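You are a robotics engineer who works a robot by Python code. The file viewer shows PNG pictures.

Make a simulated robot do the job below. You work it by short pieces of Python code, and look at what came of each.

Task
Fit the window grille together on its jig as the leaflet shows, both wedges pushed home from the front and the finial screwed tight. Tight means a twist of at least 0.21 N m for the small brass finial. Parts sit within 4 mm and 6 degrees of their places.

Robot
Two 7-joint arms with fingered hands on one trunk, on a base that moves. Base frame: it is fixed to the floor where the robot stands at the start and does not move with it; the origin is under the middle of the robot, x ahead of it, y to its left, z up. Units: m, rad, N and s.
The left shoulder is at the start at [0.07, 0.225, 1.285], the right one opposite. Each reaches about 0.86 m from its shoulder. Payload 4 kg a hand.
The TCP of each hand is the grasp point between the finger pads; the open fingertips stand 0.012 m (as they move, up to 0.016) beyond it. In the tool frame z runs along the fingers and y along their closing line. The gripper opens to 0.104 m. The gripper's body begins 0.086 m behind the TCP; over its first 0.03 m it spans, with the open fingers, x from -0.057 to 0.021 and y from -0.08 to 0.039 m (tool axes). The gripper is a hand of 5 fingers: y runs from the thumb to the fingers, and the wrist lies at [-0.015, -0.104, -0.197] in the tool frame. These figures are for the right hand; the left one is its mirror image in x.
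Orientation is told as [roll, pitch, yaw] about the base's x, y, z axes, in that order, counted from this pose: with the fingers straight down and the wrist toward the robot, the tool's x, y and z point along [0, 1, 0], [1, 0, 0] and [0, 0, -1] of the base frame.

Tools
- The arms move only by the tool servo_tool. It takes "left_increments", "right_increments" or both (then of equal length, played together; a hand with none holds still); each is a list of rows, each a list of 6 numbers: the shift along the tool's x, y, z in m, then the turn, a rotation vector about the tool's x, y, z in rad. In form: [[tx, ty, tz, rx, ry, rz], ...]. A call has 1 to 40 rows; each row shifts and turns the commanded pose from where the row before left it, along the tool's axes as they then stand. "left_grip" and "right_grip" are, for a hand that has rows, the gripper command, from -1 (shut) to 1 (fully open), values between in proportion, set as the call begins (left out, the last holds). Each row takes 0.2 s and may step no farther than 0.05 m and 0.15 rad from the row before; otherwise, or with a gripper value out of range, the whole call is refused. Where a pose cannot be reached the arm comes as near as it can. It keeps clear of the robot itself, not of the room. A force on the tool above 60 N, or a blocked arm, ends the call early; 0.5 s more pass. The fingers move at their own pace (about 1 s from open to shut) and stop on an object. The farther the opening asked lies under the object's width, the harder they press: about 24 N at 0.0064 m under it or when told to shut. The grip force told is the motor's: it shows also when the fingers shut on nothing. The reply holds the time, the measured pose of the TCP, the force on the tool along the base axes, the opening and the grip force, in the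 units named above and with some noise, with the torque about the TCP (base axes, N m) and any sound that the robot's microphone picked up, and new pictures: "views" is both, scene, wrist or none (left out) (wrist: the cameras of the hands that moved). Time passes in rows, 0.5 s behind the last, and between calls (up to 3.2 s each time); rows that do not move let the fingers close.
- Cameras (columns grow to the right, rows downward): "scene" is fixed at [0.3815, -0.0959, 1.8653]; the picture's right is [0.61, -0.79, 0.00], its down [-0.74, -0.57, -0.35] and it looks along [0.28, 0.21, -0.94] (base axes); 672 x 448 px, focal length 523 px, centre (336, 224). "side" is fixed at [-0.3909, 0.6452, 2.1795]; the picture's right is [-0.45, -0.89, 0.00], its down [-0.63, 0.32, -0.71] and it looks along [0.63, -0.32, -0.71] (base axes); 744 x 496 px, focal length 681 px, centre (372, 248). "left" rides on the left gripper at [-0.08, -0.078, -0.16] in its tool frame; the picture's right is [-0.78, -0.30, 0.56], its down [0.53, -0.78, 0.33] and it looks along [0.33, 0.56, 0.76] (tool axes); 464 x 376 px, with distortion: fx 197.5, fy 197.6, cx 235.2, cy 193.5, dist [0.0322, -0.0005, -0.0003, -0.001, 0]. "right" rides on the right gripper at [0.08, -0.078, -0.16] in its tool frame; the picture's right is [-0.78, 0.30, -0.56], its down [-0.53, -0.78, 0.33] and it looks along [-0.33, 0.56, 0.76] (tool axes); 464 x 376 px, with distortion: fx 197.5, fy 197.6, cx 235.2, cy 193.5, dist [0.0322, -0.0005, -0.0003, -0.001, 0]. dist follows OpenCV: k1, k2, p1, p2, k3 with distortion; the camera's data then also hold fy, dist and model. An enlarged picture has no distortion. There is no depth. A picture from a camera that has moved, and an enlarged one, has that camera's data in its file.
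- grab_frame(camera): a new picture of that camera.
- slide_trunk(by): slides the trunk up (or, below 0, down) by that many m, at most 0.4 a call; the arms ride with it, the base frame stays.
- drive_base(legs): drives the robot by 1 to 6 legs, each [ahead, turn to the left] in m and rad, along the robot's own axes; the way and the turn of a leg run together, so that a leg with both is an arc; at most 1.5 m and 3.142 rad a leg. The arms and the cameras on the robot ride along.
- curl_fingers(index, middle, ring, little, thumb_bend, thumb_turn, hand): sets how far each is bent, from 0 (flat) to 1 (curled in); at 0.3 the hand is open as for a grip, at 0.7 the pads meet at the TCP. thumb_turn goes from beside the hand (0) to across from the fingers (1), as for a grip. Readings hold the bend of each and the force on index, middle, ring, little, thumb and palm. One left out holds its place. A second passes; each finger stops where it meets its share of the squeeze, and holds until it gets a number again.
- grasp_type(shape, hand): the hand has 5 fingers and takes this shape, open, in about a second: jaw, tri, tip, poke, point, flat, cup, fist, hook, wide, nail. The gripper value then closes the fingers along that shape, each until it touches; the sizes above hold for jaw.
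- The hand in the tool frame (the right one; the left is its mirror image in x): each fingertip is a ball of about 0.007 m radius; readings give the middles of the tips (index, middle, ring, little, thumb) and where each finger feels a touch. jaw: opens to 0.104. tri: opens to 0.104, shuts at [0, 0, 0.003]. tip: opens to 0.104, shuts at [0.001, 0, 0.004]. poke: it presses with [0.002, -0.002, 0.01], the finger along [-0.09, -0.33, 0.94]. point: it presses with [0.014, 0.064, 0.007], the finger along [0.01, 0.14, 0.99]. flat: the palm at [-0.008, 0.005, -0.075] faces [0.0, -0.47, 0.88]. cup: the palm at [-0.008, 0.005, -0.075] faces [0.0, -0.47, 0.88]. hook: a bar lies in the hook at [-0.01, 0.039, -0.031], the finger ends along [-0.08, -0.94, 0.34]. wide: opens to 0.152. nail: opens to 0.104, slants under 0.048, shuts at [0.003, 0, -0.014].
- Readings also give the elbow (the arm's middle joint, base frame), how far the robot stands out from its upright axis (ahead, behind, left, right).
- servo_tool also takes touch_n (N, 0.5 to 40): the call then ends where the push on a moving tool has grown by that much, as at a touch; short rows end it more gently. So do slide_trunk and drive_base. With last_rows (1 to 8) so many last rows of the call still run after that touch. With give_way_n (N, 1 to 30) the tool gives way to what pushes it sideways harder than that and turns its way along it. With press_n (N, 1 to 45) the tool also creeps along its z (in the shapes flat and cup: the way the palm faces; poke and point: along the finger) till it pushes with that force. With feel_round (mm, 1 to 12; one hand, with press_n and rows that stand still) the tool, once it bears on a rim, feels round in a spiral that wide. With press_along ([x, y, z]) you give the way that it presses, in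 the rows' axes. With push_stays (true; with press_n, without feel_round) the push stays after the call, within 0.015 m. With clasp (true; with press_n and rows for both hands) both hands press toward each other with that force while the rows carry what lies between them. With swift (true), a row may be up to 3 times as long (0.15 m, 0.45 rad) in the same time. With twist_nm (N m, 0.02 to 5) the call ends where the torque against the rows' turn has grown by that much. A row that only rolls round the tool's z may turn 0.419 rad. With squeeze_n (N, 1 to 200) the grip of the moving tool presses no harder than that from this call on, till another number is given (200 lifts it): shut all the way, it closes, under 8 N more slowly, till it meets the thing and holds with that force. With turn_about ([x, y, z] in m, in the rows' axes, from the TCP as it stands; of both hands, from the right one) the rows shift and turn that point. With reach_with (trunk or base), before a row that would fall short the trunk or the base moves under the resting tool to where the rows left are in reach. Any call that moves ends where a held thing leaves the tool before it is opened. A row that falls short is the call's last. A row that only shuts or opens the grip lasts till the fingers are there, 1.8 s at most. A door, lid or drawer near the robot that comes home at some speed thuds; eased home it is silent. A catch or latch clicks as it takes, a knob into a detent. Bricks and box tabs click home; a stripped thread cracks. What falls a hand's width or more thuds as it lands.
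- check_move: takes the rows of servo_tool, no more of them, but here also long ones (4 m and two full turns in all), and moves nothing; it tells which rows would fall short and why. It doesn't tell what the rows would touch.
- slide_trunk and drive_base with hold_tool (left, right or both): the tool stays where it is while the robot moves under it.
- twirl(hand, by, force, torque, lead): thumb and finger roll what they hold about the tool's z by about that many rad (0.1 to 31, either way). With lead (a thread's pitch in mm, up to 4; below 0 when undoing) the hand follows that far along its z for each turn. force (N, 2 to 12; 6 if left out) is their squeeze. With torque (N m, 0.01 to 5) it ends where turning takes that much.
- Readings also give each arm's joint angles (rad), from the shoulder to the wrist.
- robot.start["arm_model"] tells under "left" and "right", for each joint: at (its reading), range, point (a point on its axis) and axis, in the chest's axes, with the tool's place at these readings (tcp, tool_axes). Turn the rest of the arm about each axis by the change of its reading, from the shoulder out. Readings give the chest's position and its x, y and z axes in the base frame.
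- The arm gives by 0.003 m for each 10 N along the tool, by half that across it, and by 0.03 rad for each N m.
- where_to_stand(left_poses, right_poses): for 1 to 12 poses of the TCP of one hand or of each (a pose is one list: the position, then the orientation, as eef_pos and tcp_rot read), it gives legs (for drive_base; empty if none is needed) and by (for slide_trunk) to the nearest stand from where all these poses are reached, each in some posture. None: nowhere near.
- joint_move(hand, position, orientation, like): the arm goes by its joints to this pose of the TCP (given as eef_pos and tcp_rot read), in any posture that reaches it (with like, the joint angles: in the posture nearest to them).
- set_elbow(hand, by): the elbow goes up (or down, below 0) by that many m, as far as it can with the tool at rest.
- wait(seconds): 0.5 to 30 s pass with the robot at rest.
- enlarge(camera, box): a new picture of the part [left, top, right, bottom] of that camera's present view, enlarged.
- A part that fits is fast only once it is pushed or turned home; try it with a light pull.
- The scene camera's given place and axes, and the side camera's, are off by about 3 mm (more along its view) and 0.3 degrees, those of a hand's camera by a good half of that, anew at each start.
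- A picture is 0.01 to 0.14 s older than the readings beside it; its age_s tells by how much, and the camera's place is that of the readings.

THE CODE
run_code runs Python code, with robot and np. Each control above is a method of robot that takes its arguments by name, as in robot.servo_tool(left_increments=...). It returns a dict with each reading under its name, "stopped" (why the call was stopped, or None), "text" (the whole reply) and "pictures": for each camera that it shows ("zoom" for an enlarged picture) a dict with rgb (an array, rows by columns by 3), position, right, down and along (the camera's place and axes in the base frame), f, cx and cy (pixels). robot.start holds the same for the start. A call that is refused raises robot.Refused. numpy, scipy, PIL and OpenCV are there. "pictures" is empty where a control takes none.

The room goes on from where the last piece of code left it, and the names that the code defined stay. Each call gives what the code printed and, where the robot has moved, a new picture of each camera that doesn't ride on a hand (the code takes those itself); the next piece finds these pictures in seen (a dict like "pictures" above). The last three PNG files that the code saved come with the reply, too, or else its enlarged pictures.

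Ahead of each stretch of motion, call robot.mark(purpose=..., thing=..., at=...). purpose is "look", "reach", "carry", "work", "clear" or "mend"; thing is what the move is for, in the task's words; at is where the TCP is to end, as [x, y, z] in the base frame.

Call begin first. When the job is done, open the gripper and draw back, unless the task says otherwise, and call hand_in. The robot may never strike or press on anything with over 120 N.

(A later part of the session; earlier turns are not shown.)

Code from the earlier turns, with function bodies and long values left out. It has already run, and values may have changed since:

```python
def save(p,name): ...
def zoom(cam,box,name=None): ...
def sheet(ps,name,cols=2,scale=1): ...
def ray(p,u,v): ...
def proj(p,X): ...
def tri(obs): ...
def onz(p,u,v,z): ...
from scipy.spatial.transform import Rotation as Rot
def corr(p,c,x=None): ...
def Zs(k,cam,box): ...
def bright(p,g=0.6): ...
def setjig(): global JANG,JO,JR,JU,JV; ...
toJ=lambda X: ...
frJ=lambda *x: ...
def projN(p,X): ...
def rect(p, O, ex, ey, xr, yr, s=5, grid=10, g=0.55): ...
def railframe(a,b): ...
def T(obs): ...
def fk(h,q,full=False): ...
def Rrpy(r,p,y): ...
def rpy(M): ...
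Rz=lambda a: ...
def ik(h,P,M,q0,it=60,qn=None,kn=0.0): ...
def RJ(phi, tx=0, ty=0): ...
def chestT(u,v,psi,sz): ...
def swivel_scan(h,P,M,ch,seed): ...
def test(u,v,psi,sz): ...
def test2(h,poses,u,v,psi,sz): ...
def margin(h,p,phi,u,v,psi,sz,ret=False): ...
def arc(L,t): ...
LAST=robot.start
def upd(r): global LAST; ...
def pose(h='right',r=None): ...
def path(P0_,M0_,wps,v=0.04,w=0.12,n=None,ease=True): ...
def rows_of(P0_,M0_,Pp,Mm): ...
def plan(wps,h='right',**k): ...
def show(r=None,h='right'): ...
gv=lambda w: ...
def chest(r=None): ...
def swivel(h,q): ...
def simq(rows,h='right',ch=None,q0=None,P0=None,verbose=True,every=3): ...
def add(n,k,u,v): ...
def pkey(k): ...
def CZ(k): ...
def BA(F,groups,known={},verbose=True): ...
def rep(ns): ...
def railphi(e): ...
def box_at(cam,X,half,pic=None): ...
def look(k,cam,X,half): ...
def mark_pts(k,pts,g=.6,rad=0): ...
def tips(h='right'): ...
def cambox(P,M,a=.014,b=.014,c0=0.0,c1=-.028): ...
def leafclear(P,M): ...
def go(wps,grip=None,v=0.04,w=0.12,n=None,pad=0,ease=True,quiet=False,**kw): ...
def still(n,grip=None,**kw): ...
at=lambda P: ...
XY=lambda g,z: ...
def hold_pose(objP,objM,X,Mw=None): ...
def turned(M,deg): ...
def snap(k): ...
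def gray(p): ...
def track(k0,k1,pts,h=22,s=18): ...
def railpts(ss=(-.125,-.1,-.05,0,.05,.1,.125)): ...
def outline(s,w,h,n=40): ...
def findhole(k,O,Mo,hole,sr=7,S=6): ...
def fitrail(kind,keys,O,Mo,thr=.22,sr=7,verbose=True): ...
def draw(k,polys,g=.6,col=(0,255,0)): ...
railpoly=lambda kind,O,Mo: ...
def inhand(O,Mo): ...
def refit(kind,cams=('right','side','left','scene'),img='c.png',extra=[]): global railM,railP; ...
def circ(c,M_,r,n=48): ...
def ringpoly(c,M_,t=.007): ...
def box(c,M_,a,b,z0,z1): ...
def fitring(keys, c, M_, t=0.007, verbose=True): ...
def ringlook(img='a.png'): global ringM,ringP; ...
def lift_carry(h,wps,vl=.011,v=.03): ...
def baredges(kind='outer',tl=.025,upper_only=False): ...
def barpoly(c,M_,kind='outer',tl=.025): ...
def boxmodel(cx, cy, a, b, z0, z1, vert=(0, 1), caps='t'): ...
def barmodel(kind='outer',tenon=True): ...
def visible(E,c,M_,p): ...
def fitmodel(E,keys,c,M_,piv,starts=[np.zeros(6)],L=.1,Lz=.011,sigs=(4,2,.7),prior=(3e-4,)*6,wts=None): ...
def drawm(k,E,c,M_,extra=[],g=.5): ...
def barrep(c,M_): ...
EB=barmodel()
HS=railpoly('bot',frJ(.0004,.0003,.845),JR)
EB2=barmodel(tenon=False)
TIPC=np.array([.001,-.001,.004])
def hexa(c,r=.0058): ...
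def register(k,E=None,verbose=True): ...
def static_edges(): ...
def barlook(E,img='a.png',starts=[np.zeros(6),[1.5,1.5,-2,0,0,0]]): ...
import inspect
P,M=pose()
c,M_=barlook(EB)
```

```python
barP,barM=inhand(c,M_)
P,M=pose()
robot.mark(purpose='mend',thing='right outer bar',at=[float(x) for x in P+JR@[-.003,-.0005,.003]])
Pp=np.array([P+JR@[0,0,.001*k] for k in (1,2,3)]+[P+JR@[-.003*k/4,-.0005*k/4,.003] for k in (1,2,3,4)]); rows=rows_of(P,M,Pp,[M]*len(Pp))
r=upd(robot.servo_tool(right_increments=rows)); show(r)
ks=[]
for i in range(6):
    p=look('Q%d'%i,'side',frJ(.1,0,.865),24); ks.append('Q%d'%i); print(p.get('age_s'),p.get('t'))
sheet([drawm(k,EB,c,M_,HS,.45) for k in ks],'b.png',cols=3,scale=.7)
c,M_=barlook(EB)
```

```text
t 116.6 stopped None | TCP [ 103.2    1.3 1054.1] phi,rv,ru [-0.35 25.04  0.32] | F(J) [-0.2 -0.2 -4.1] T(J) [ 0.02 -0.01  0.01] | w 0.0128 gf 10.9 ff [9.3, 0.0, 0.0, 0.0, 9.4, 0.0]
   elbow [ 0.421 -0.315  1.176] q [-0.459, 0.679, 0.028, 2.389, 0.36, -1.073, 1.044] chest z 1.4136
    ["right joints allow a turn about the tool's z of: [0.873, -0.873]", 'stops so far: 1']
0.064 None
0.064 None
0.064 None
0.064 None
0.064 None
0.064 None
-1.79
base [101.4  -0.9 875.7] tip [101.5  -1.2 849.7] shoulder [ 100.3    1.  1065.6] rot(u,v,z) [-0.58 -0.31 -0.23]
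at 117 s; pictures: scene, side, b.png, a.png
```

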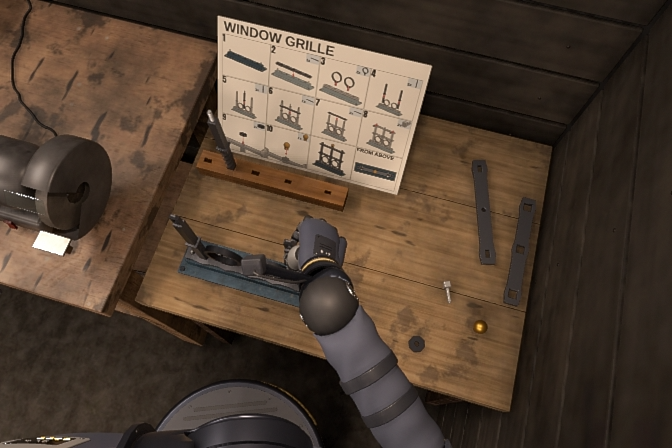

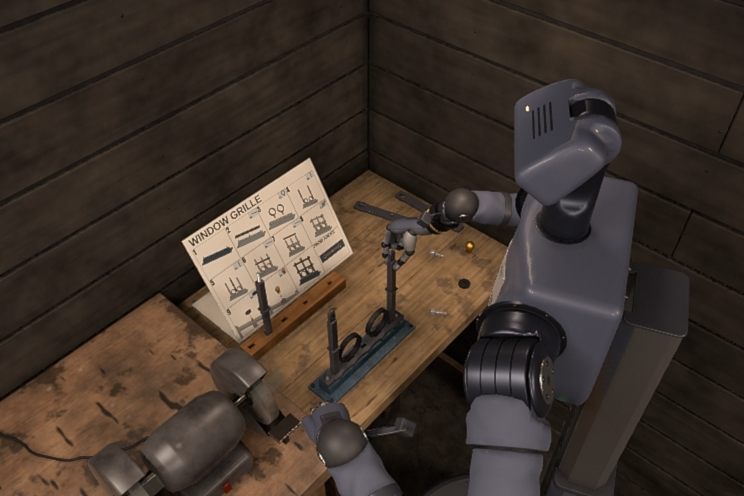

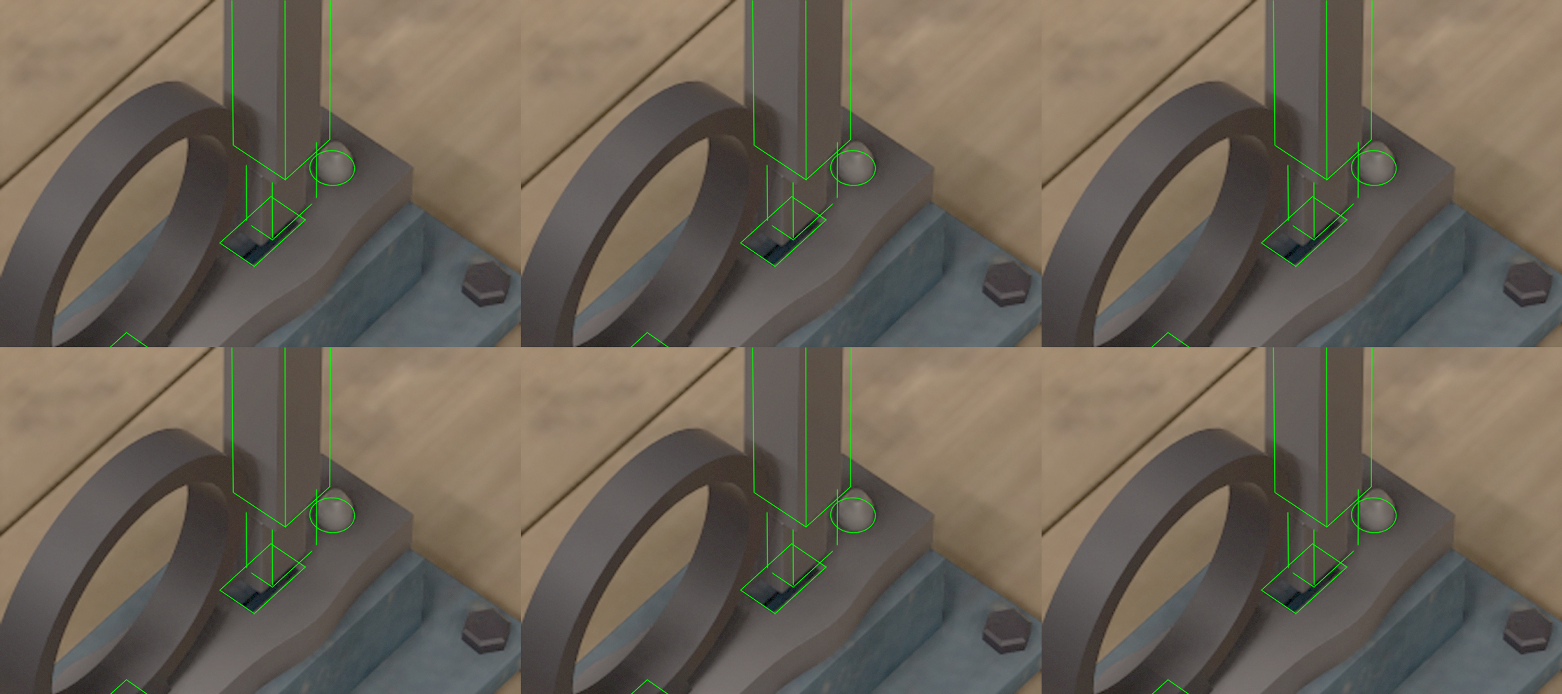

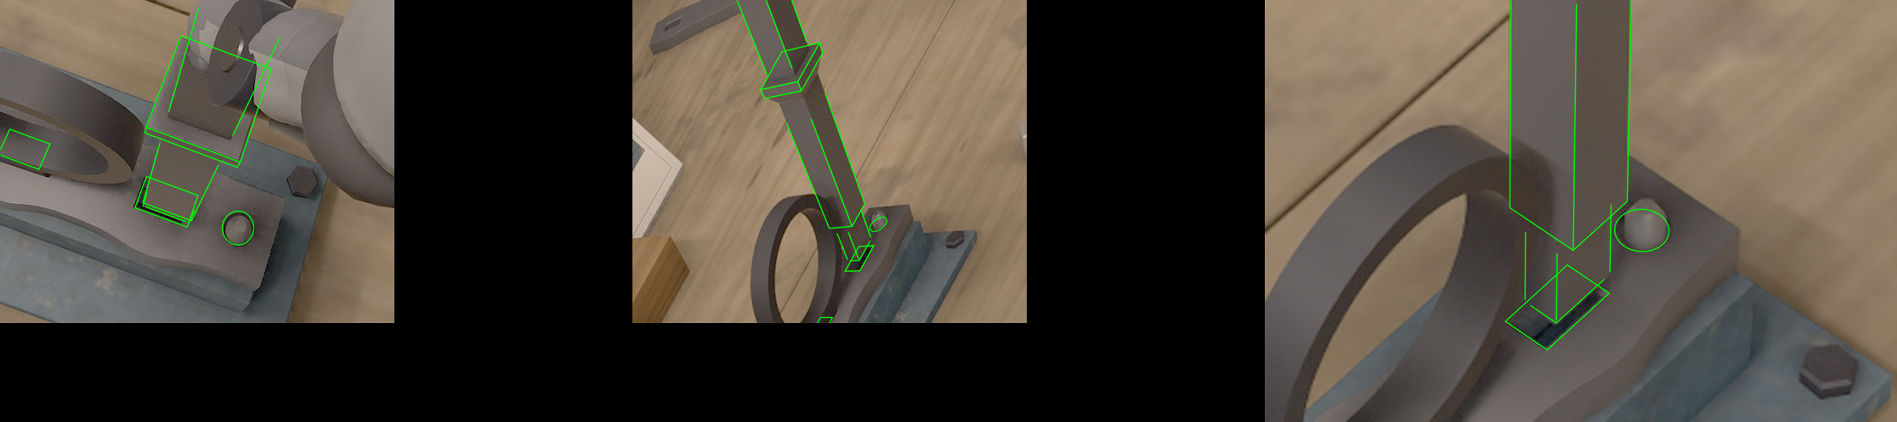

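```python
barP,barM=inhand(c,M_)
P,M=pose()
robot.mark(purpose='carry',thing='right outer bar',at=[float(x) for x in P+JR@[0,.001,-.03]])
zs=[.5,1,1.5,2,2.6,3.3,4.2,5.5,7.5,10]
Pp=np.array([P+JR@[-.0003*min(1,(i+1)/4),.0012*min(1,(i+1)/4),-z/1000] for i,z in enumerate(zs)]); rows=rows_of(P,M,Pp,[M]*len(Pp))
r=upd(robot.servo_tool(right_increments=rows,touch_n=4)); show(r)
c,M_=barlook(EB)
```

```text
t 119.3 stopped None | TCP [ 102.8    2.6 1045.5] phi,rv,ru [-0.22 25.09  0.21] | F(J) [ 0.3  0.3 -4.3] T(J) [-0.03 -0.02 -0.04] | w 0.0128 gf 10.2 ff [9.4, 0.0, 0.1, 0.0, 9.3, 0.0]
   elbow [ 0.422 -0.318  1.171] q [-0.463, 0.668, 0.016, 2.365, 0.346, -1.045, 1.035] chest z 1.4136
    ["right joints allow a turn about the tool's z of: [1.047, -0.873]", 'stops so far: 1']
-1.61
base [100.7   0.8 865.2] tip [100.8   0.6 839.2] shoulder [ 100.2    2.2 1055.2] rot(u,v,z) [-0.42 -0.18  0.05]
at 119 s; pictures: scene, side, a.png
```

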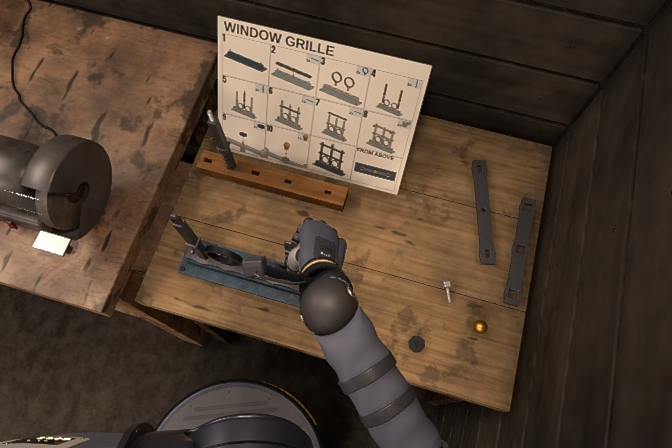

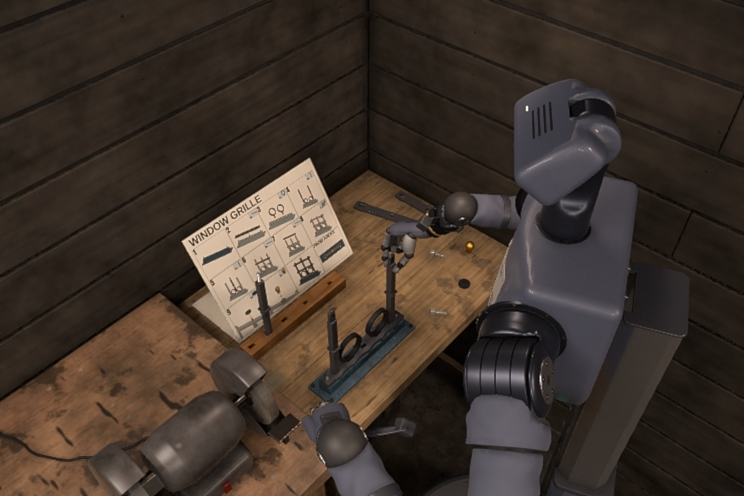

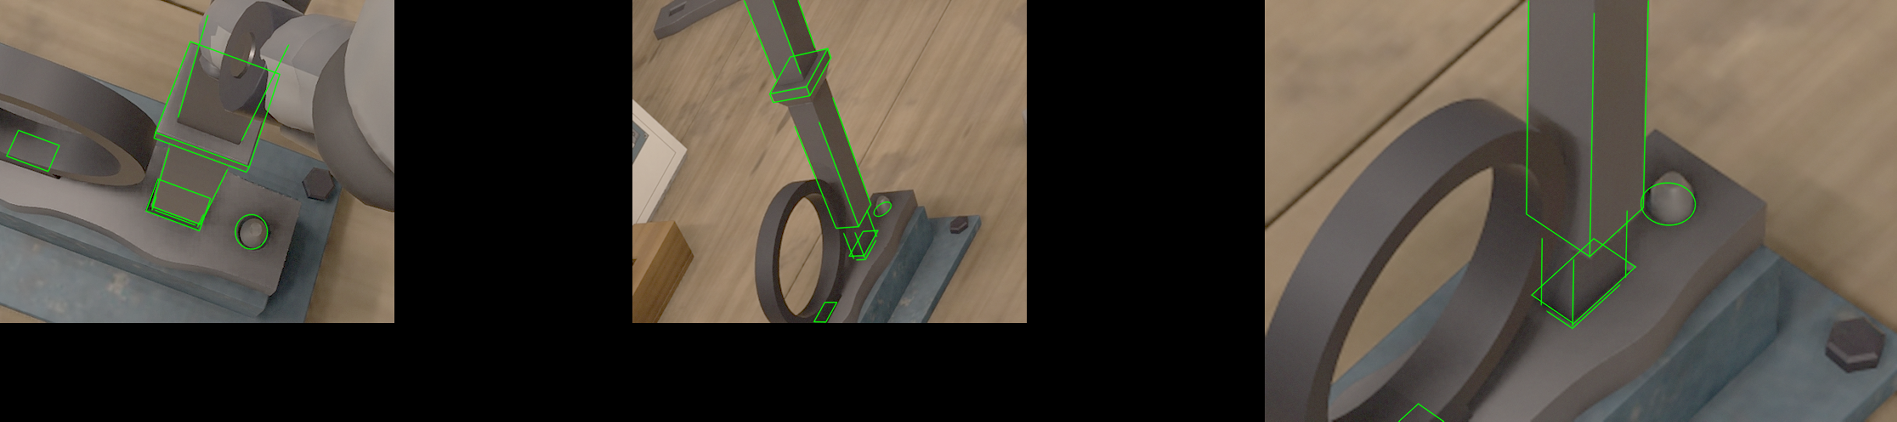

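```python
barP,barM=inhand(c,M_)
P,M=pose()
r=go([(P+JR@[0,-.0012,-.016],M),(P+JR@[0,-.0012,-.024],M)],v=.003,ease=False,touch_n=7)
c,M_=barlook(EB2)
```

```text
t 121.9 stopped stopped in row 9 (right hand): the force on the tool changed by as much as was asked; the commanded pose now lies on the row's line, as far along as the tool got | TCP [ 101.4    1.1 1025.1] phi,rv,ru [-0.22 25.09  0.21] | F(J) [ 0.1 -1.  -1. ] T(J) [0.   0.01 0.06] | w 0.0135 gf 10.9 ff [9.5, 0.1, 0.1, 0.1, 9.7, 0.0]
   elbow [ 0.413 -0.325  1.173] q [-0.476, 0.641, -0.009, 2.316, 0.312, -0.988, 1.018] chest z 1.4136
    ["right joints allow a turn about the tool's z of: [1.222, -0.873]", 'stops so far: 1', "stopped in row 9 (right hand): the force on the tool changed by as much as was asked; the commanded pose now lies on the row's line, as far along as the tool got"]
-1.72
base [100.6   0.1 845.5] tip [100.6  -0.  819.5] shoulder [ 100.4    1.4 1035.5] rot(u,v,z) [-0.37 -0.06  1.69]
at 122 s; pictures: scene, side, a.png
```

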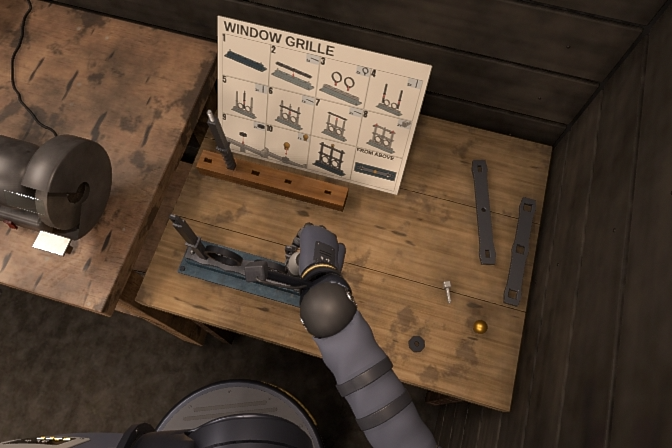

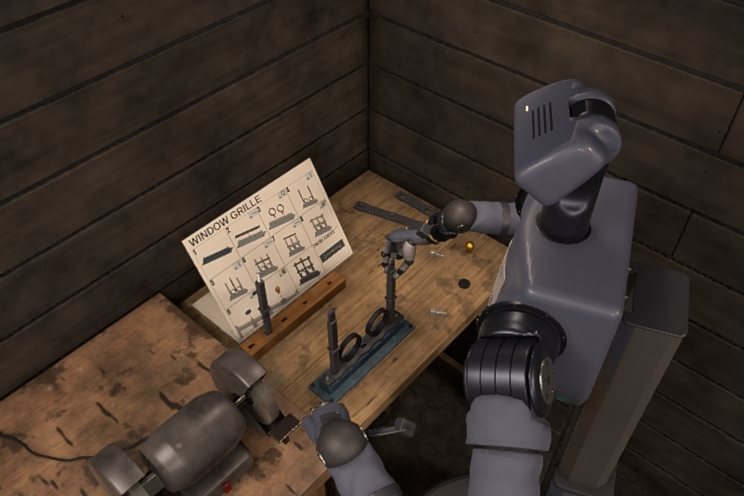

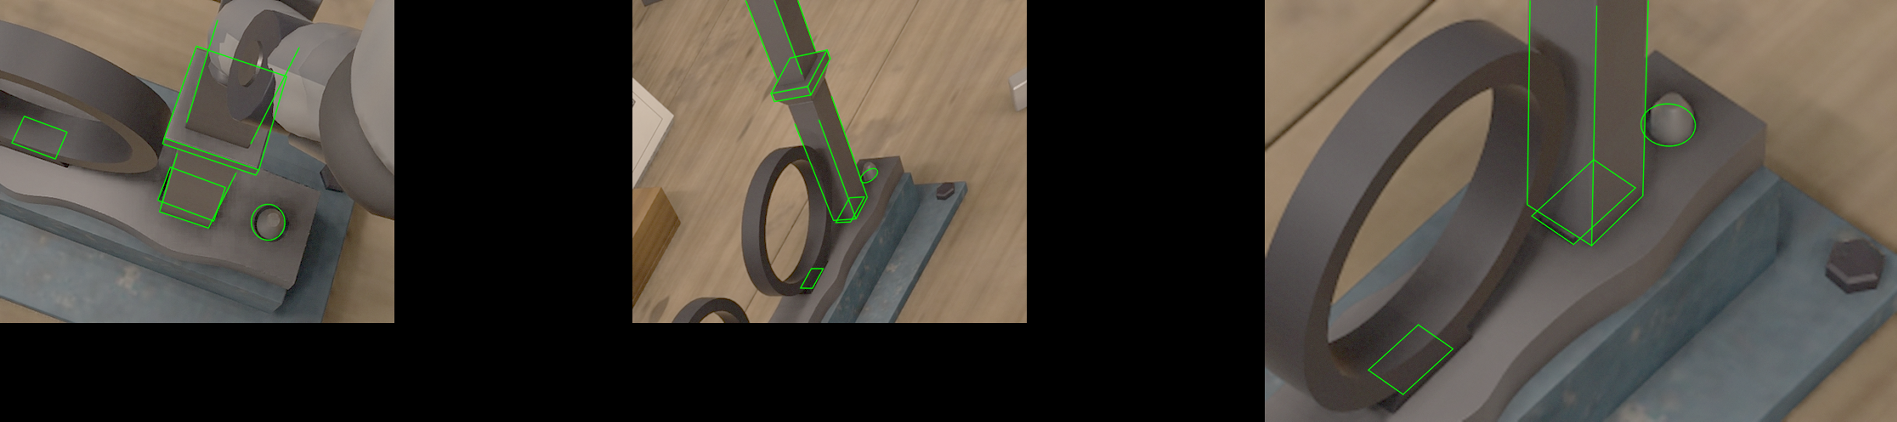

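```python
EC=barmodel('centre',False); EC1=barmodel('centre',True)
bc=frJ(-.120,.210,.8354); bM=JR.copy()
look('Sc','scene',bc+[0,0,.1],45); look('Dc','side',bc+[0,0,.11],55); look('Lc','left',bc+[0,0,.11],55); look('Rc','right',bc+[0,0,.11],70)
bc,bM,f=fitmodel(EC,['Sc','Dc','Lc'],bc,bM,[0,0,.09]); print(f); barrep(bc,bM)
sheet([drawm(k,EC,bc,bM,[],.45) for k in ['Sc','Dc','Lc','Rc']],'a.png',cols=2,scale=1)
print(TIPC, LAST['right_fingertips'])
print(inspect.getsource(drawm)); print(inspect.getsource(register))
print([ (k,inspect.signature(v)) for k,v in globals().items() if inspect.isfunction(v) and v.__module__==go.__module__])
```

```text
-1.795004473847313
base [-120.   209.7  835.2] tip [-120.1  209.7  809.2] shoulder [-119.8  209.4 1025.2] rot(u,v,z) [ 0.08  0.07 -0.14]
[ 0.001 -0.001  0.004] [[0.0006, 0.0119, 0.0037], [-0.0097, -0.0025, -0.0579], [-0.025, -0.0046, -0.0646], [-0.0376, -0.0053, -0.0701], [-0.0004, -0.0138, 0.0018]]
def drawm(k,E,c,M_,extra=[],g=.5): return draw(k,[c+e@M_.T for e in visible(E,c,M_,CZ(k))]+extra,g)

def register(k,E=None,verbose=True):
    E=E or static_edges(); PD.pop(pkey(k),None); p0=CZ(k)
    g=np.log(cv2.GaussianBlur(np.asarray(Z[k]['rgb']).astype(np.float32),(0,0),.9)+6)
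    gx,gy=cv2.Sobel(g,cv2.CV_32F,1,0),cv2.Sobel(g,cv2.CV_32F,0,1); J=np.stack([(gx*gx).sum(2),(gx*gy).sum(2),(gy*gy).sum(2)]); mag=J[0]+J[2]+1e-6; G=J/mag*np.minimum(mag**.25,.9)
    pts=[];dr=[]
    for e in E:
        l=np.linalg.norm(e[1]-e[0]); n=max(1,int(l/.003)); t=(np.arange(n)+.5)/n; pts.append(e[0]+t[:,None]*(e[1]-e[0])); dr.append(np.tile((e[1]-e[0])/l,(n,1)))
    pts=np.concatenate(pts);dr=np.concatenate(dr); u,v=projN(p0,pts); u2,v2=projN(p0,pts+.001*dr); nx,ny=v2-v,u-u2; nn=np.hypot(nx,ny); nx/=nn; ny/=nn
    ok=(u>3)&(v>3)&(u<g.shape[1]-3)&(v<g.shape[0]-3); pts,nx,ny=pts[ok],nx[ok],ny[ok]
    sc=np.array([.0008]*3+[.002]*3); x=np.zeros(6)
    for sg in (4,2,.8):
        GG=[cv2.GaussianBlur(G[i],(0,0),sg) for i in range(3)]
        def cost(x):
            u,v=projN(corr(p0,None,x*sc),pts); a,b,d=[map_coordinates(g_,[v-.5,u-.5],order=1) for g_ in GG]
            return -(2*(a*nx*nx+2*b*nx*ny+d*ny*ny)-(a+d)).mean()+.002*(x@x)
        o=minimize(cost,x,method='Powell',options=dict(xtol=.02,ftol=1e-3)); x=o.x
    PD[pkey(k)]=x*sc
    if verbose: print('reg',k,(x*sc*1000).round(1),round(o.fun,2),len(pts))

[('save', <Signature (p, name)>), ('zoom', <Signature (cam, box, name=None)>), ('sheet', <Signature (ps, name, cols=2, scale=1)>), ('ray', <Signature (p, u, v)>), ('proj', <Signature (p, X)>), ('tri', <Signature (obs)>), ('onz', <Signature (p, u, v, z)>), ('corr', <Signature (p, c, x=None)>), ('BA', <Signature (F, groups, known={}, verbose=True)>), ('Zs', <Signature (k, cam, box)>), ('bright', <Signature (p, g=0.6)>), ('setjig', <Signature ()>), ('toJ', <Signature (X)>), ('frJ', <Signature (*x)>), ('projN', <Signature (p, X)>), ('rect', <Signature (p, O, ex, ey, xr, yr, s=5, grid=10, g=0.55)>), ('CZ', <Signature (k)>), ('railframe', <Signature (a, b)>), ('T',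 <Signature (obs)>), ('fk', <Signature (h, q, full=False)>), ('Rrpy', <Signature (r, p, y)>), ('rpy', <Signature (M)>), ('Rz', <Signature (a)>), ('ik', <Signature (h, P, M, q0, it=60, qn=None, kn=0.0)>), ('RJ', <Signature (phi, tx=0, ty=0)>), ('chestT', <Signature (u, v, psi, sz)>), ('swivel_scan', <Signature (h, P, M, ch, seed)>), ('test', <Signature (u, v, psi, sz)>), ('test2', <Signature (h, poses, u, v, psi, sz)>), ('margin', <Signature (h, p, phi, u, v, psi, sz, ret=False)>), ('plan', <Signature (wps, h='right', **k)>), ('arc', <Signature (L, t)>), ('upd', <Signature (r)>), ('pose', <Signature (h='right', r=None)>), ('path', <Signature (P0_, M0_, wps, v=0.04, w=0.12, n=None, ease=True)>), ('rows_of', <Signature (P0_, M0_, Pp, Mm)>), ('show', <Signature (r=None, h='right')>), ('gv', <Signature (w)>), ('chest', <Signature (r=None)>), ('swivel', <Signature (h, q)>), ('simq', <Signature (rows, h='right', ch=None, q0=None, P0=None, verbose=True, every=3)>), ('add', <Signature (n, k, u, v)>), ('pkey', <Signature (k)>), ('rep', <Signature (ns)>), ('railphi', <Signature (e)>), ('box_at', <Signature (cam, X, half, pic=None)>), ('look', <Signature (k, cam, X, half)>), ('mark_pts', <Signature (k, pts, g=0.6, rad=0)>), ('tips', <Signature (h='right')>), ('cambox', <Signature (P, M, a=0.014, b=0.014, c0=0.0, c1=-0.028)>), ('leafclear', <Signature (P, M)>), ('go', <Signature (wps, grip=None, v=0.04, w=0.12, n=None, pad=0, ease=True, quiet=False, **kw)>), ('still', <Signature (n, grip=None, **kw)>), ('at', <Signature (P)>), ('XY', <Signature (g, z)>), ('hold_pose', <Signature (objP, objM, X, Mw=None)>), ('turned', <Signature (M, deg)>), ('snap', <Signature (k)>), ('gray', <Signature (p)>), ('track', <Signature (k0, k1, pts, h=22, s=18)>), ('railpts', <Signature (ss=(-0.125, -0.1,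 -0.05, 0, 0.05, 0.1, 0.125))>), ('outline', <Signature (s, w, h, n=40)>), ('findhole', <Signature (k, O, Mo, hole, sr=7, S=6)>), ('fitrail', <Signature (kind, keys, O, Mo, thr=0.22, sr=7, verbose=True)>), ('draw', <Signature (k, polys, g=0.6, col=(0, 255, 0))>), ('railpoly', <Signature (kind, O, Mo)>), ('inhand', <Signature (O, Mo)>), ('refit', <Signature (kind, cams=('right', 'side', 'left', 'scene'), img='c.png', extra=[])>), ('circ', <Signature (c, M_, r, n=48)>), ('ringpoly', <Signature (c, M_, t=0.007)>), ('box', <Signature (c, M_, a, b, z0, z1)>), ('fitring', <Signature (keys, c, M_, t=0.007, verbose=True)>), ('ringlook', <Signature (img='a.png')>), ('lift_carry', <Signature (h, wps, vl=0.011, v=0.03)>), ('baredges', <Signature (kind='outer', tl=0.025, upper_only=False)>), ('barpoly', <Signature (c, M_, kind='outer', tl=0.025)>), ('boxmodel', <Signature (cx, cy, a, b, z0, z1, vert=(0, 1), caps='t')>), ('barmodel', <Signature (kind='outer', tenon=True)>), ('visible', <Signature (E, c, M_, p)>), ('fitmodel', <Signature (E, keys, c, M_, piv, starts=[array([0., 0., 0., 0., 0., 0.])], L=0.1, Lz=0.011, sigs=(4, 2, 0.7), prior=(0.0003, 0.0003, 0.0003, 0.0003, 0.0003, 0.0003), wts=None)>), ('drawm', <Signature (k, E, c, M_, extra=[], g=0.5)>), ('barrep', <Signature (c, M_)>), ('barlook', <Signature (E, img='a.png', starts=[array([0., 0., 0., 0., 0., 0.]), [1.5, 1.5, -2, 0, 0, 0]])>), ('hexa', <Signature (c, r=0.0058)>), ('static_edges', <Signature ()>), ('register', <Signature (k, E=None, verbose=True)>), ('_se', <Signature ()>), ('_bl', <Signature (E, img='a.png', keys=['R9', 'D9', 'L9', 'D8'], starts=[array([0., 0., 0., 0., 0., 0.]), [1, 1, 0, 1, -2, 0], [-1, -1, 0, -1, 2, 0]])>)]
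at 122 s; pictures: a.png
```

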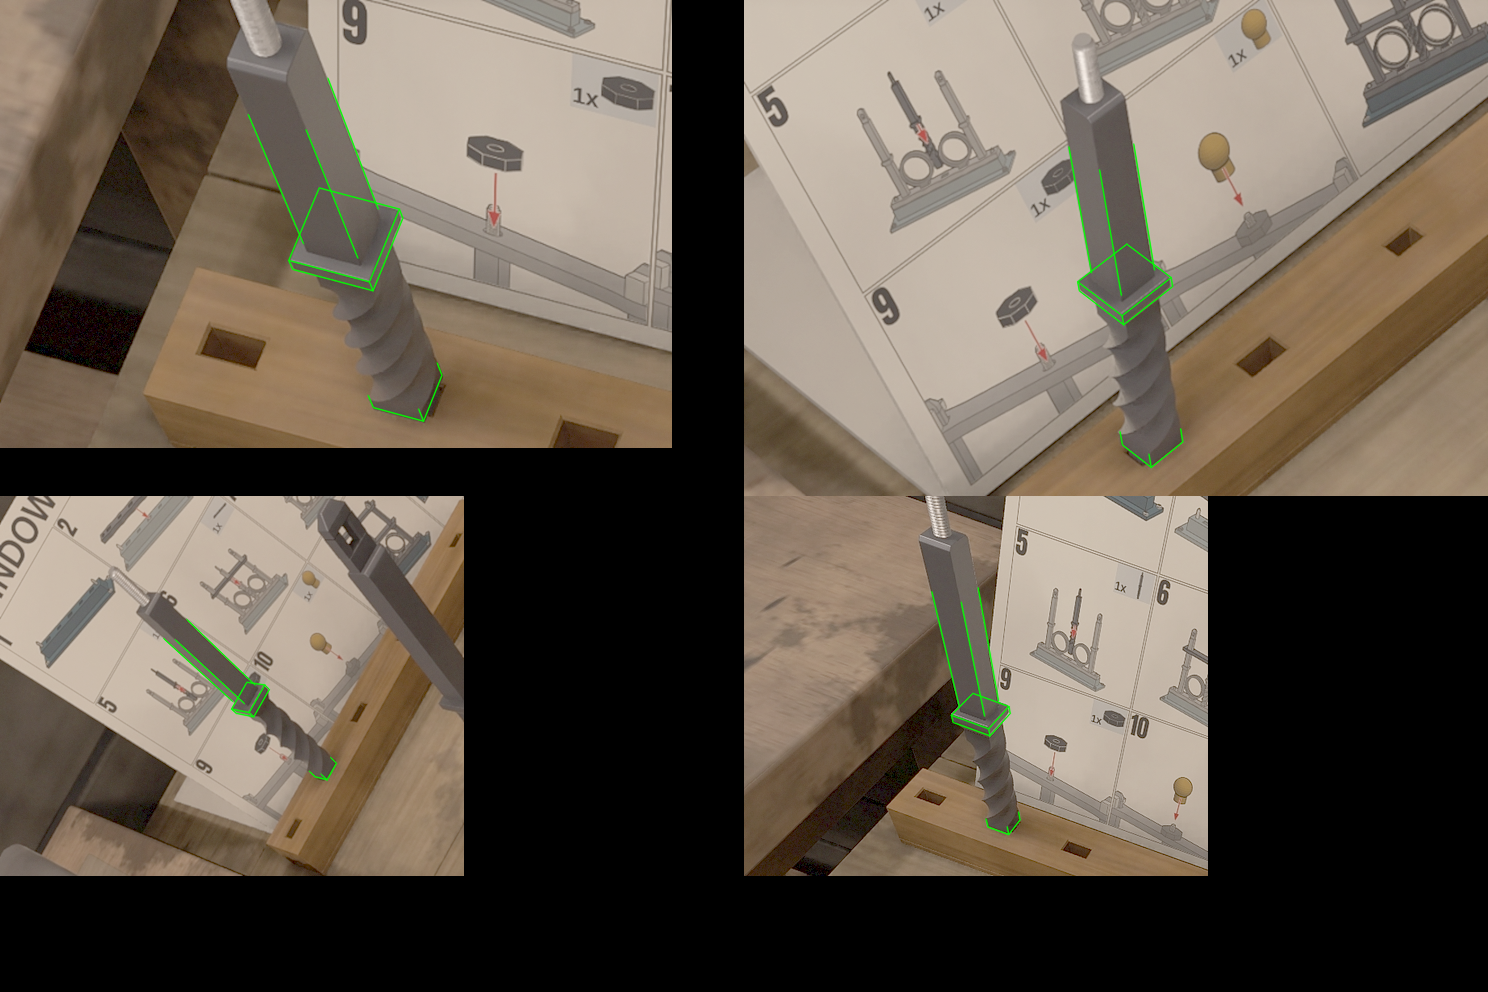

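```python
def segd(a,b,p):
    t=np.clip((p-a)@(b-a)/((b-a)@(b-a)),0,1); return np.linalg.norm(a+t*(b-a)-p)
def armclear(out,obs,ch=None):
    c_,Rc=ch or chest(); best=[]
    for o in obs:
        d=[]
        for q,E,e in out:
            pts=fk('right',q,True)[2]; d.append(segd(c_+Rc@pts[3],c_+Rc@pts[5],o))
        best.append(round(min(d),3))
    return best
TOPS=[frJ(-.1,0,1.0665),frJ(.1,0,1.0665),frJ(0,0,1.063)]
MC=RJ(0,0,18); g=bc+[0,0,.176]-MC@TIPC
P,M=pose()
wps=[(P+[0,0,.045],M),(P+JR@[-.012,.012,.068],M),(g+JR@[.03,-.03,.085],MC),(g+JR@[.004,0,.055],MC),(g+[0,0,.03],MC),(g,MC)]
rows=plan(wps,v=.035); print(len(rows)); out=simq(rows); print(armclear(out,TOPS), toJ(g))
```

```text
15
   0 tcp [0.101 0.001 1.036] elb [ 0.417 -0.322  1.171] umax 0.483 sw 51 q [-0.47  0.65  0.    2.35  0.33 -1.02  1.03] err 0.0
   3 tcp [0.076 0.026 1.095] elb [ 0.402 -0.257  1.161] umax 0.47 sw 47 q [-0.22  0.69 -0.06  2.41  0.4  -1.28  1.09] err 0.0
   6 tcp [0.004 0.092 1.099] elb [ 0.319 -0.17   1.138] umax 0.395 sw 37 q [ 0.2   0.55 -0.32  2.16  0.31 -1.44  1.07] err 0.0
   9 tcp [-0.072  0.164  1.1  ] elb [ 0.233 -0.106  1.15 ] umax 0.307 sw 32 q [ 0.51  0.36 -0.47  1.8   0.23 -1.44  1.02] err 0.0
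   12 tcp [-0.118  0.211  1.047] elb [ 0.186 -0.092  1.158] umax 0.244 sw 30 q [ 0.61  0.25 -0.54  1.45  0.17 -1.23  1.  ] err 0.0
   14 tcp [-0.118  0.211  1.015] elb [ 0.185 -0.1    1.152] umax 0.238 sw 30 q [ 0.58  0.24 -0.55  1.38  0.15 -1.15  1.01] err 0.0
[np.float64(0.172), np.float64(0.105), np.float64(0.128)] [-0.1178  0.2107  1.0147]
at 122 s; pictures: none, as the robot has not moved
```

```python
robot.mark(purpose='clear',thing='right outer bar',at=at(P+[0,0,.06]))
r=upd(robot.servo_tool(right_increments=[[0.]*6]*2,right_grip=gv(.042))); show(r)
robot.mark(purpose='reach',thing='centre bar',at=at(g))
P,M=pose()
wps=[(P+[0,0,.045],M),(P+JR@[-.012,.012,.068],M),(g+JR@[.03,-.03,.085],MC),(g+JR@[.004,0,.055],MC),(g+[0,0,.03],MC),(g,MC)]
r=go(wps,v=.03)
look('R9','right',bc+[0,0,.17],50); look('D9','side',bc+[0,0,.17],45); look('L9','left',bc+[0,0,.17],45)
P,M=pose(); print([(toJ(t)*1000).round(1) for t in tips()])
sheet([drawm(k,EC,bc,bM,[],.45) for k in ['R9','D9','L9']],'a.png',cols=3,scale=.85)
```

```text
t 123.8 stopped None | TCP [ 101.1    1.3 1024.7] phi,rv,ru [-0.22 25.09  0.21] | F(J) [ 0.2 -0.1 -0.7] T(J) [0.01 0.01 0.  ] | w 0.0433 gf 0.0 ff [0.0, 0.0, 0.0, 0.0, 0.1, 0.0]
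   elbow [ 0.416 -0.325  1.17 ] q [-0.475, 0.641, -0.01, 2.314, 0.312, -0.986, 1.018] chest z 1.4136
    ["right joints allow a turn about the tool's z of: [1.222, -0.873]", 'stops so far: 1']
t 127.7 stopped None | TCP [-117.2  210.1 1013.7] phi,rv,ru [-0.03 18.16  0.12] | F(J) [-0.2  0.3 -0.4] T(J) [0.   0.03 0.03] | w 0.0432 gf 0.0 ff [0.0, 0.0, 0.1, 0.0, 0.0, 0.1]
   elbow [ 0.182 -0.103  1.151] q [0.569, 0.23, -0.538, 1.382, 0.14, -1.141, 1.002] chest z 1.4141
    ["right joints allow a turn about the tool's z of: [1.571, -1.92]", 'stops so far: 1']
[array([-118.5,  238.1, 1010.7]), array([ -94. ,  205.1, 1055.9]), array([ -76.6,  202.9, 1058.7]), array([ -62.6,  202. , 1061.4]), array([-117.6,  181.3, 1011.2])]
at 128 s; pictures: scene, side, a.png
```

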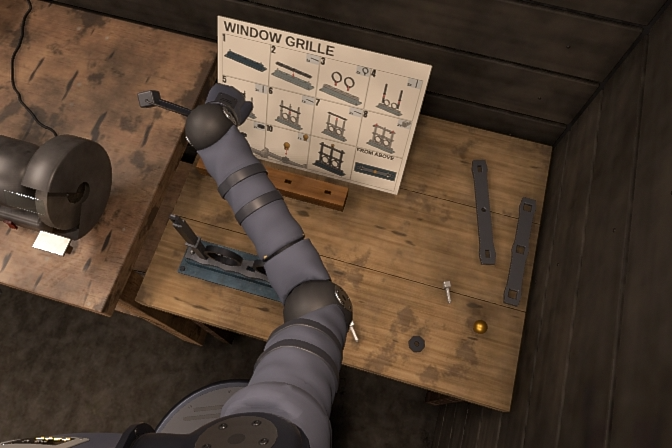

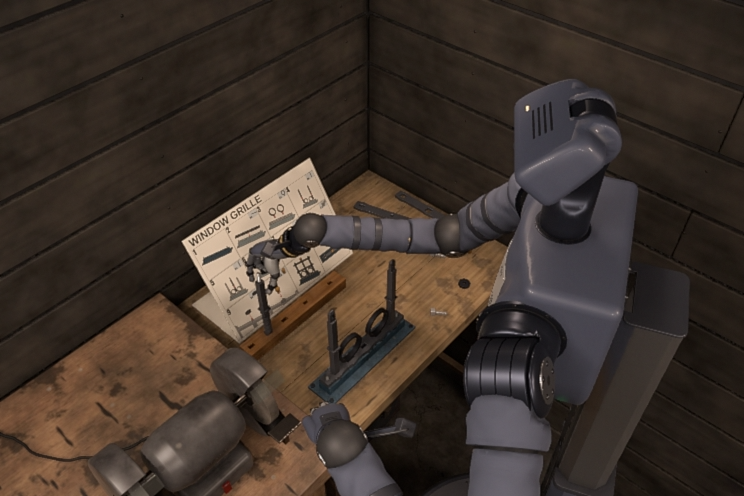

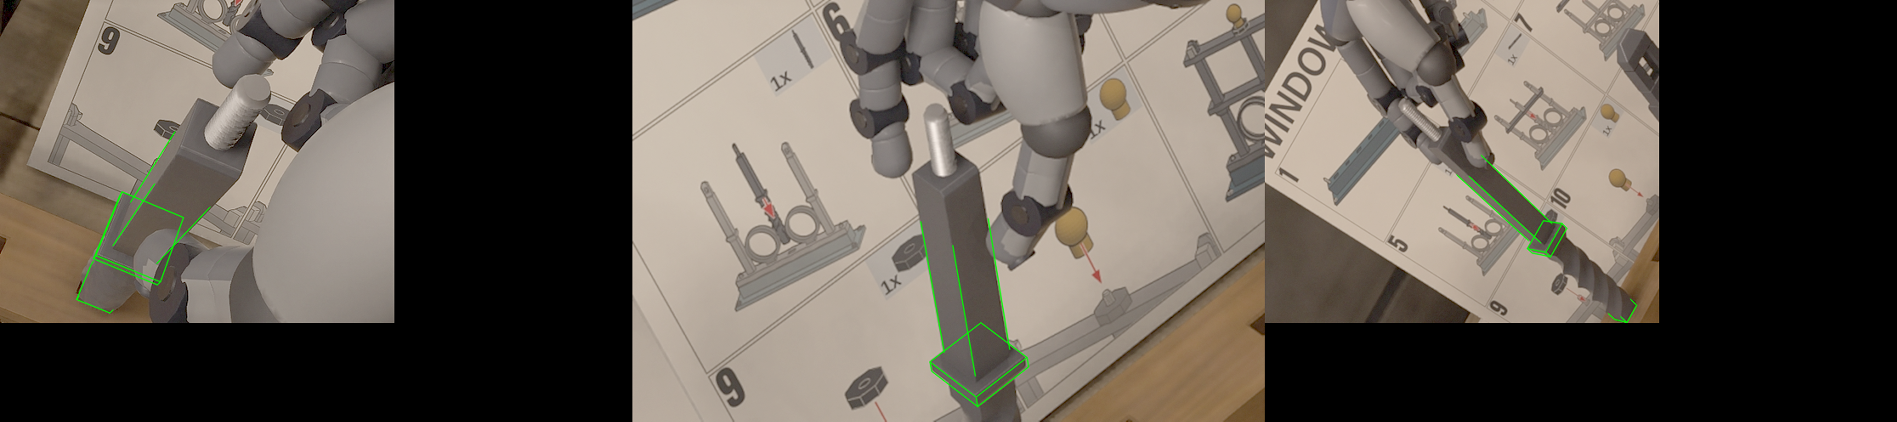

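```python
P,M=pose()
d=M.T@(JR@[-.0011,0,0])
r=upd(robot.servo_tool(right_increments=[list(d)+[0,0,0]]+[[0.]*6]*5,right_grip=-1,squeeze_n=11)); show(r); print(LAST['right_fingertips'])
barP,barM=inhand(bc,bM); print(barP)
assert r['right_width']>.01 and r['right_grip_force']>8
robot.mark(purpose='carry',thing='centre bar',at=at(frJ(.002,.001,1.025)))
P,M=pose()
r=go([(P+[0,0,.045],M)],v=.011,ease=True)
P,M=pose(); c=P+M@barP; M_=M@barM
look('R9','right',c+[0,0,.06],45); look('D9','side',c+[0,0,.08],65); look('L9','left',c+[0,0,.08],55); look('S9','scene',c+[0,0,.05],45)
c,M_,f=fitmodel(EC1,['R9','D9','L9'],c,M_,[0,0,.09],starts=[np.zeros(6),[1.5,1.5,-2,0,0,0]],prior=(1e-4,1e-4,1e-3,1e-4,1e-4,1e-4)); print(f); barrep(c,M_)
sheet([drawm(k,EC1,c,M_,[],.45) for k in ['R9','D9','L9']],'a.png',cols=3,scale=.85)
```

```text
t 129.3 stopped None | TCP [-117.4  210.1 1014.2] phi,rv,ru [-0.09 18.33  0.2 ] | F(J) [-0.4  0.1 -0.3] T(J) [-0.01  0.01  0.  ] | w 0.0119 gf 9.9 ff [1.1, 0.0, 0.0, 0.0, 1.0, 0.0]
   elbow [ 0.185 -0.104  1.149] q [0.571, 0.23, -0.539, 1.382, 0.141, -1.141, 1.004] chest z 1.4141
    ["right joints allow a turn about the tool's z of: [1.571, -1.92]", 'stops so far: 1']
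[[0.0006, 0.0089, 0.0041], [-0.0089, -0.0049, -0.0473], [-0.0246, -0.007, -0.0554], [-0.037, -0.0079, -0.0624], [0.0, -0.0184, 0.0034]]
[-0.0538 -0.001   0.1707]
t 131.3 stopped None | TCP [-119.1  211.6 1060.1] phi,rv,ru [-0.03 18.11  0.12] | F(J) [-1.   1.5 -4.2] T(J) [-0.02 -0.    0.  ] | w 0.0105 gf 10.8 ff [10.0, 0.0, 0.1, 0.0, 10.1, 0.0]
   elbow [ 0.178 -0.093  1.159] q [0.611, 0.236, -0.517, 1.47, 0.168, -1.264, 0.986] chest z 1.4152
    ["right joints allow a turn about the tool's z of: [1.745, -2.094]", 'stops so far: 1']
-1.5612254128713337
base [-122.9  208.5  881.4] tip [-123.1  208.7  855.4] shoulder [-121.2  207.4 1071.4] rot(u,v,z) [0.34 0.51 4.93]
at 131 s; pictures: scene, side, a.png
```

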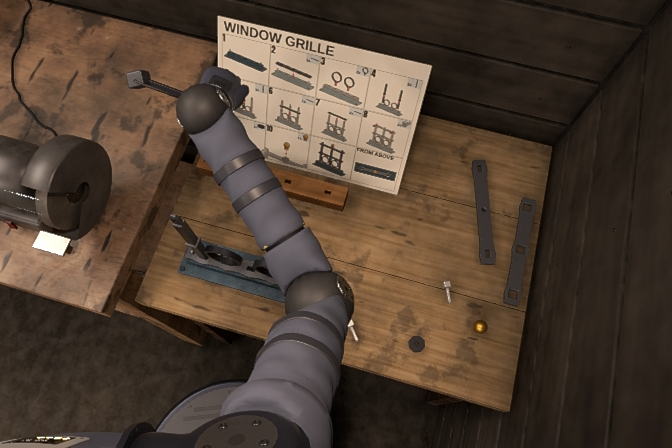

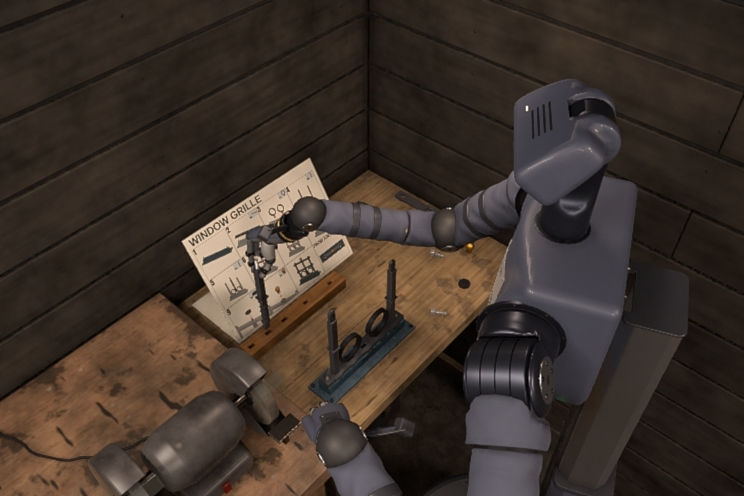

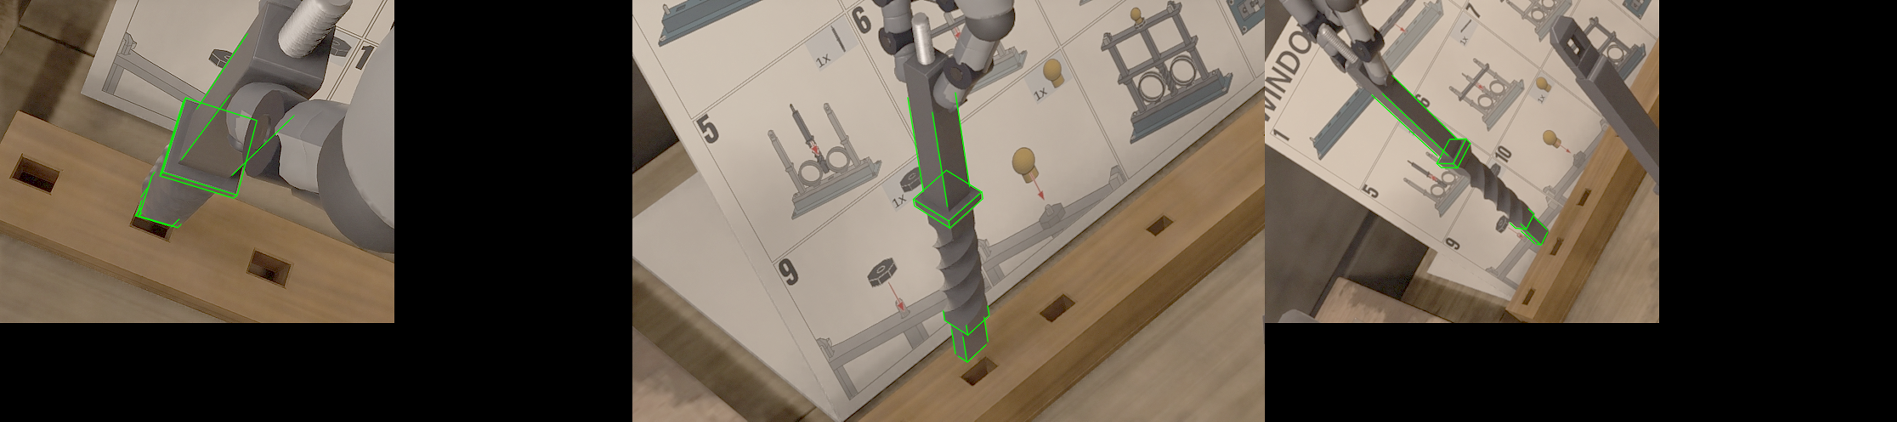

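```python
def smooth_rows(wps,v=.035,w=.1,boxes=(4,3),h='right',n=None):
    P,M=pose(h); Pp,Mm=path(P,M,wps,v=v,w=w,ease=False,n=n)
    k=np.ones(1)
    for b in boxes: k=np.convolve(k,np.ones(b)/b)
    m=len(k)-1
    X=np.r_[[P]*m,Pp,[Pp[-1]]*m]; R_=Rot.from_matrix(np.r_[[M]*m,Mm,[Mm[-1]]*m])
    Ps=np.array([k@X[i:i+m+1] for i in range(len(Pp)+m)]); Ms=[R_[i:i+m+1].mean(weights=k).as_matrix() for i in range(len(Pp)+m)]
    return rows_of(P,M,Ps,Ms)
barP,barM=inhand(c,M_)
P,M=pose(); piv=M.T@(c+M_@[0,0,.176]-P); print(piv)
MT=turned(M,-4.6); print(np.degrees(Rot.from_matrix(JR.T@MT@barM).as_euler('zyx')))
tgt=lambda ztip: frJ(.0004,.0003-.0008,ztip+.026+.176)-MT@piv
wps=[(P+JR@[.015,-.03,.06],M),(tgt(.95)+JR@[-.04,.08,0],MT),(tgt(.95)+JR@[-.002,.012,0],MT),(tgt(.935),MT),(tgt(.895),MT)]
rows=smooth_rows(wps,v=.03); print(len(rows)); out=simq(rows,every=2); print(armclear(out,TOPS[:2]))
```

```text
[ 0.0013 -0.0041  0.0033]
[0.3274 0.4812 0.3825]
16
   0 tcp [-0.119  0.211  1.063] elb [ 0.182 -0.091  1.161] umax 0.245 sw 29 q [ 0.61  0.24 -0.52  1.47  0.17 -1.27  0.98] err 0.0
   2 tcp [-0.114  0.201  1.083] elb [ 0.187 -0.091  1.161] umax 0.255 sw 29 q [ 0.61  0.25 -0.51  1.55  0.18 -1.34  0.99] err 0.0
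   4 tcp [-0.098  0.174  1.117] elb [ 0.2   -0.094  1.159] umax 0.279 sw 29 q [ 0.59  0.29 -0.49  1.73  0.19 -1.49  1.01] err 0.0
   6 tcp [-0.07   0.132  1.142] elb [ 0.222 -0.107  1.15 ] umax 0.31 sw 29 q [ 0.52  0.33 -0.46  1.96  0.18 -1.64  1.06] err 0.0
   8 tcp [-0.036  0.081  1.153] elb [ 0.25  -0.13   1.139] umax 0.342 sw 30 q [ 0.41  0.39 -0.44  2.19  0.17 -1.77  1.12] err 0.0
   10 tcp [-0.01   0.034  1.146] elb [ 0.28  -0.161  1.129] umax 0.365 sw 31 q [ 0.27  0.44 -0.43  2.37  0.14 -1.81  1.16] err 0.0
   12 tcp [0.002 0.009 1.121] elb [ 0.305 -0.193  1.124] umax 0.376 sw 32 q [ 0.14  0.48 -0.45  2.43  0.08 -1.74  1.2 ] err 0.0
   14 tcp [0.003 0.003 1.102] elb [ 0.315 -0.208  1.123] umax 0.378 sw 32 q [ 0.09  0.49 -0.46  2.41  0.05 -1.67  1.21] err 0.0
   15 tcp [0.003 0.003 1.1  ] elb [ 0.316 -0.209  1.123] umax 0.378 sw 32 q [ 0.08  0.49 -0.46  2.41  0.04 -1.66  1.21] err 0.0
[np.float64(0.202), np.float64(0.125)]
at 131 s; pictures: none, as the robot has not moved
```

```python
r=upd(robot.servo_tool(right_increments=rows+[[0.]*6])); show(r)
c,M_=barlook(EC1)
```

```text
t 135.0 stopped None | TCP [   3.5    3.  1100.4] phi,rv,ru [-4.74 18.21  1.66] | F(J) [ 1.   0.4 -4.2] T(J) [0.02 0.02 0.02] | w 0.0104 gf 10.9 ff [9.8, 0.1, 0.1, 0.0, 9.7, 0.0]
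   elbow [ 0.317 -0.206  1.122] q [0.08, 0.504, -0.466, 2.417, 0.049, -1.662, 1.223] chest z 1.4148
    ["right joints allow a turn about the tool's z of: [0.524, -4.712]", 'stops so far: 1']
-1.44
base [ -0.6  -2.6 918.8] tip [ -1.2  -3.1 892.9] shoulder [   3.5    1.2 1108.8] rot(u,v,z) [-1.13  1.23 -9.05]
at 135 s; pictures: scene, side, a.png
```

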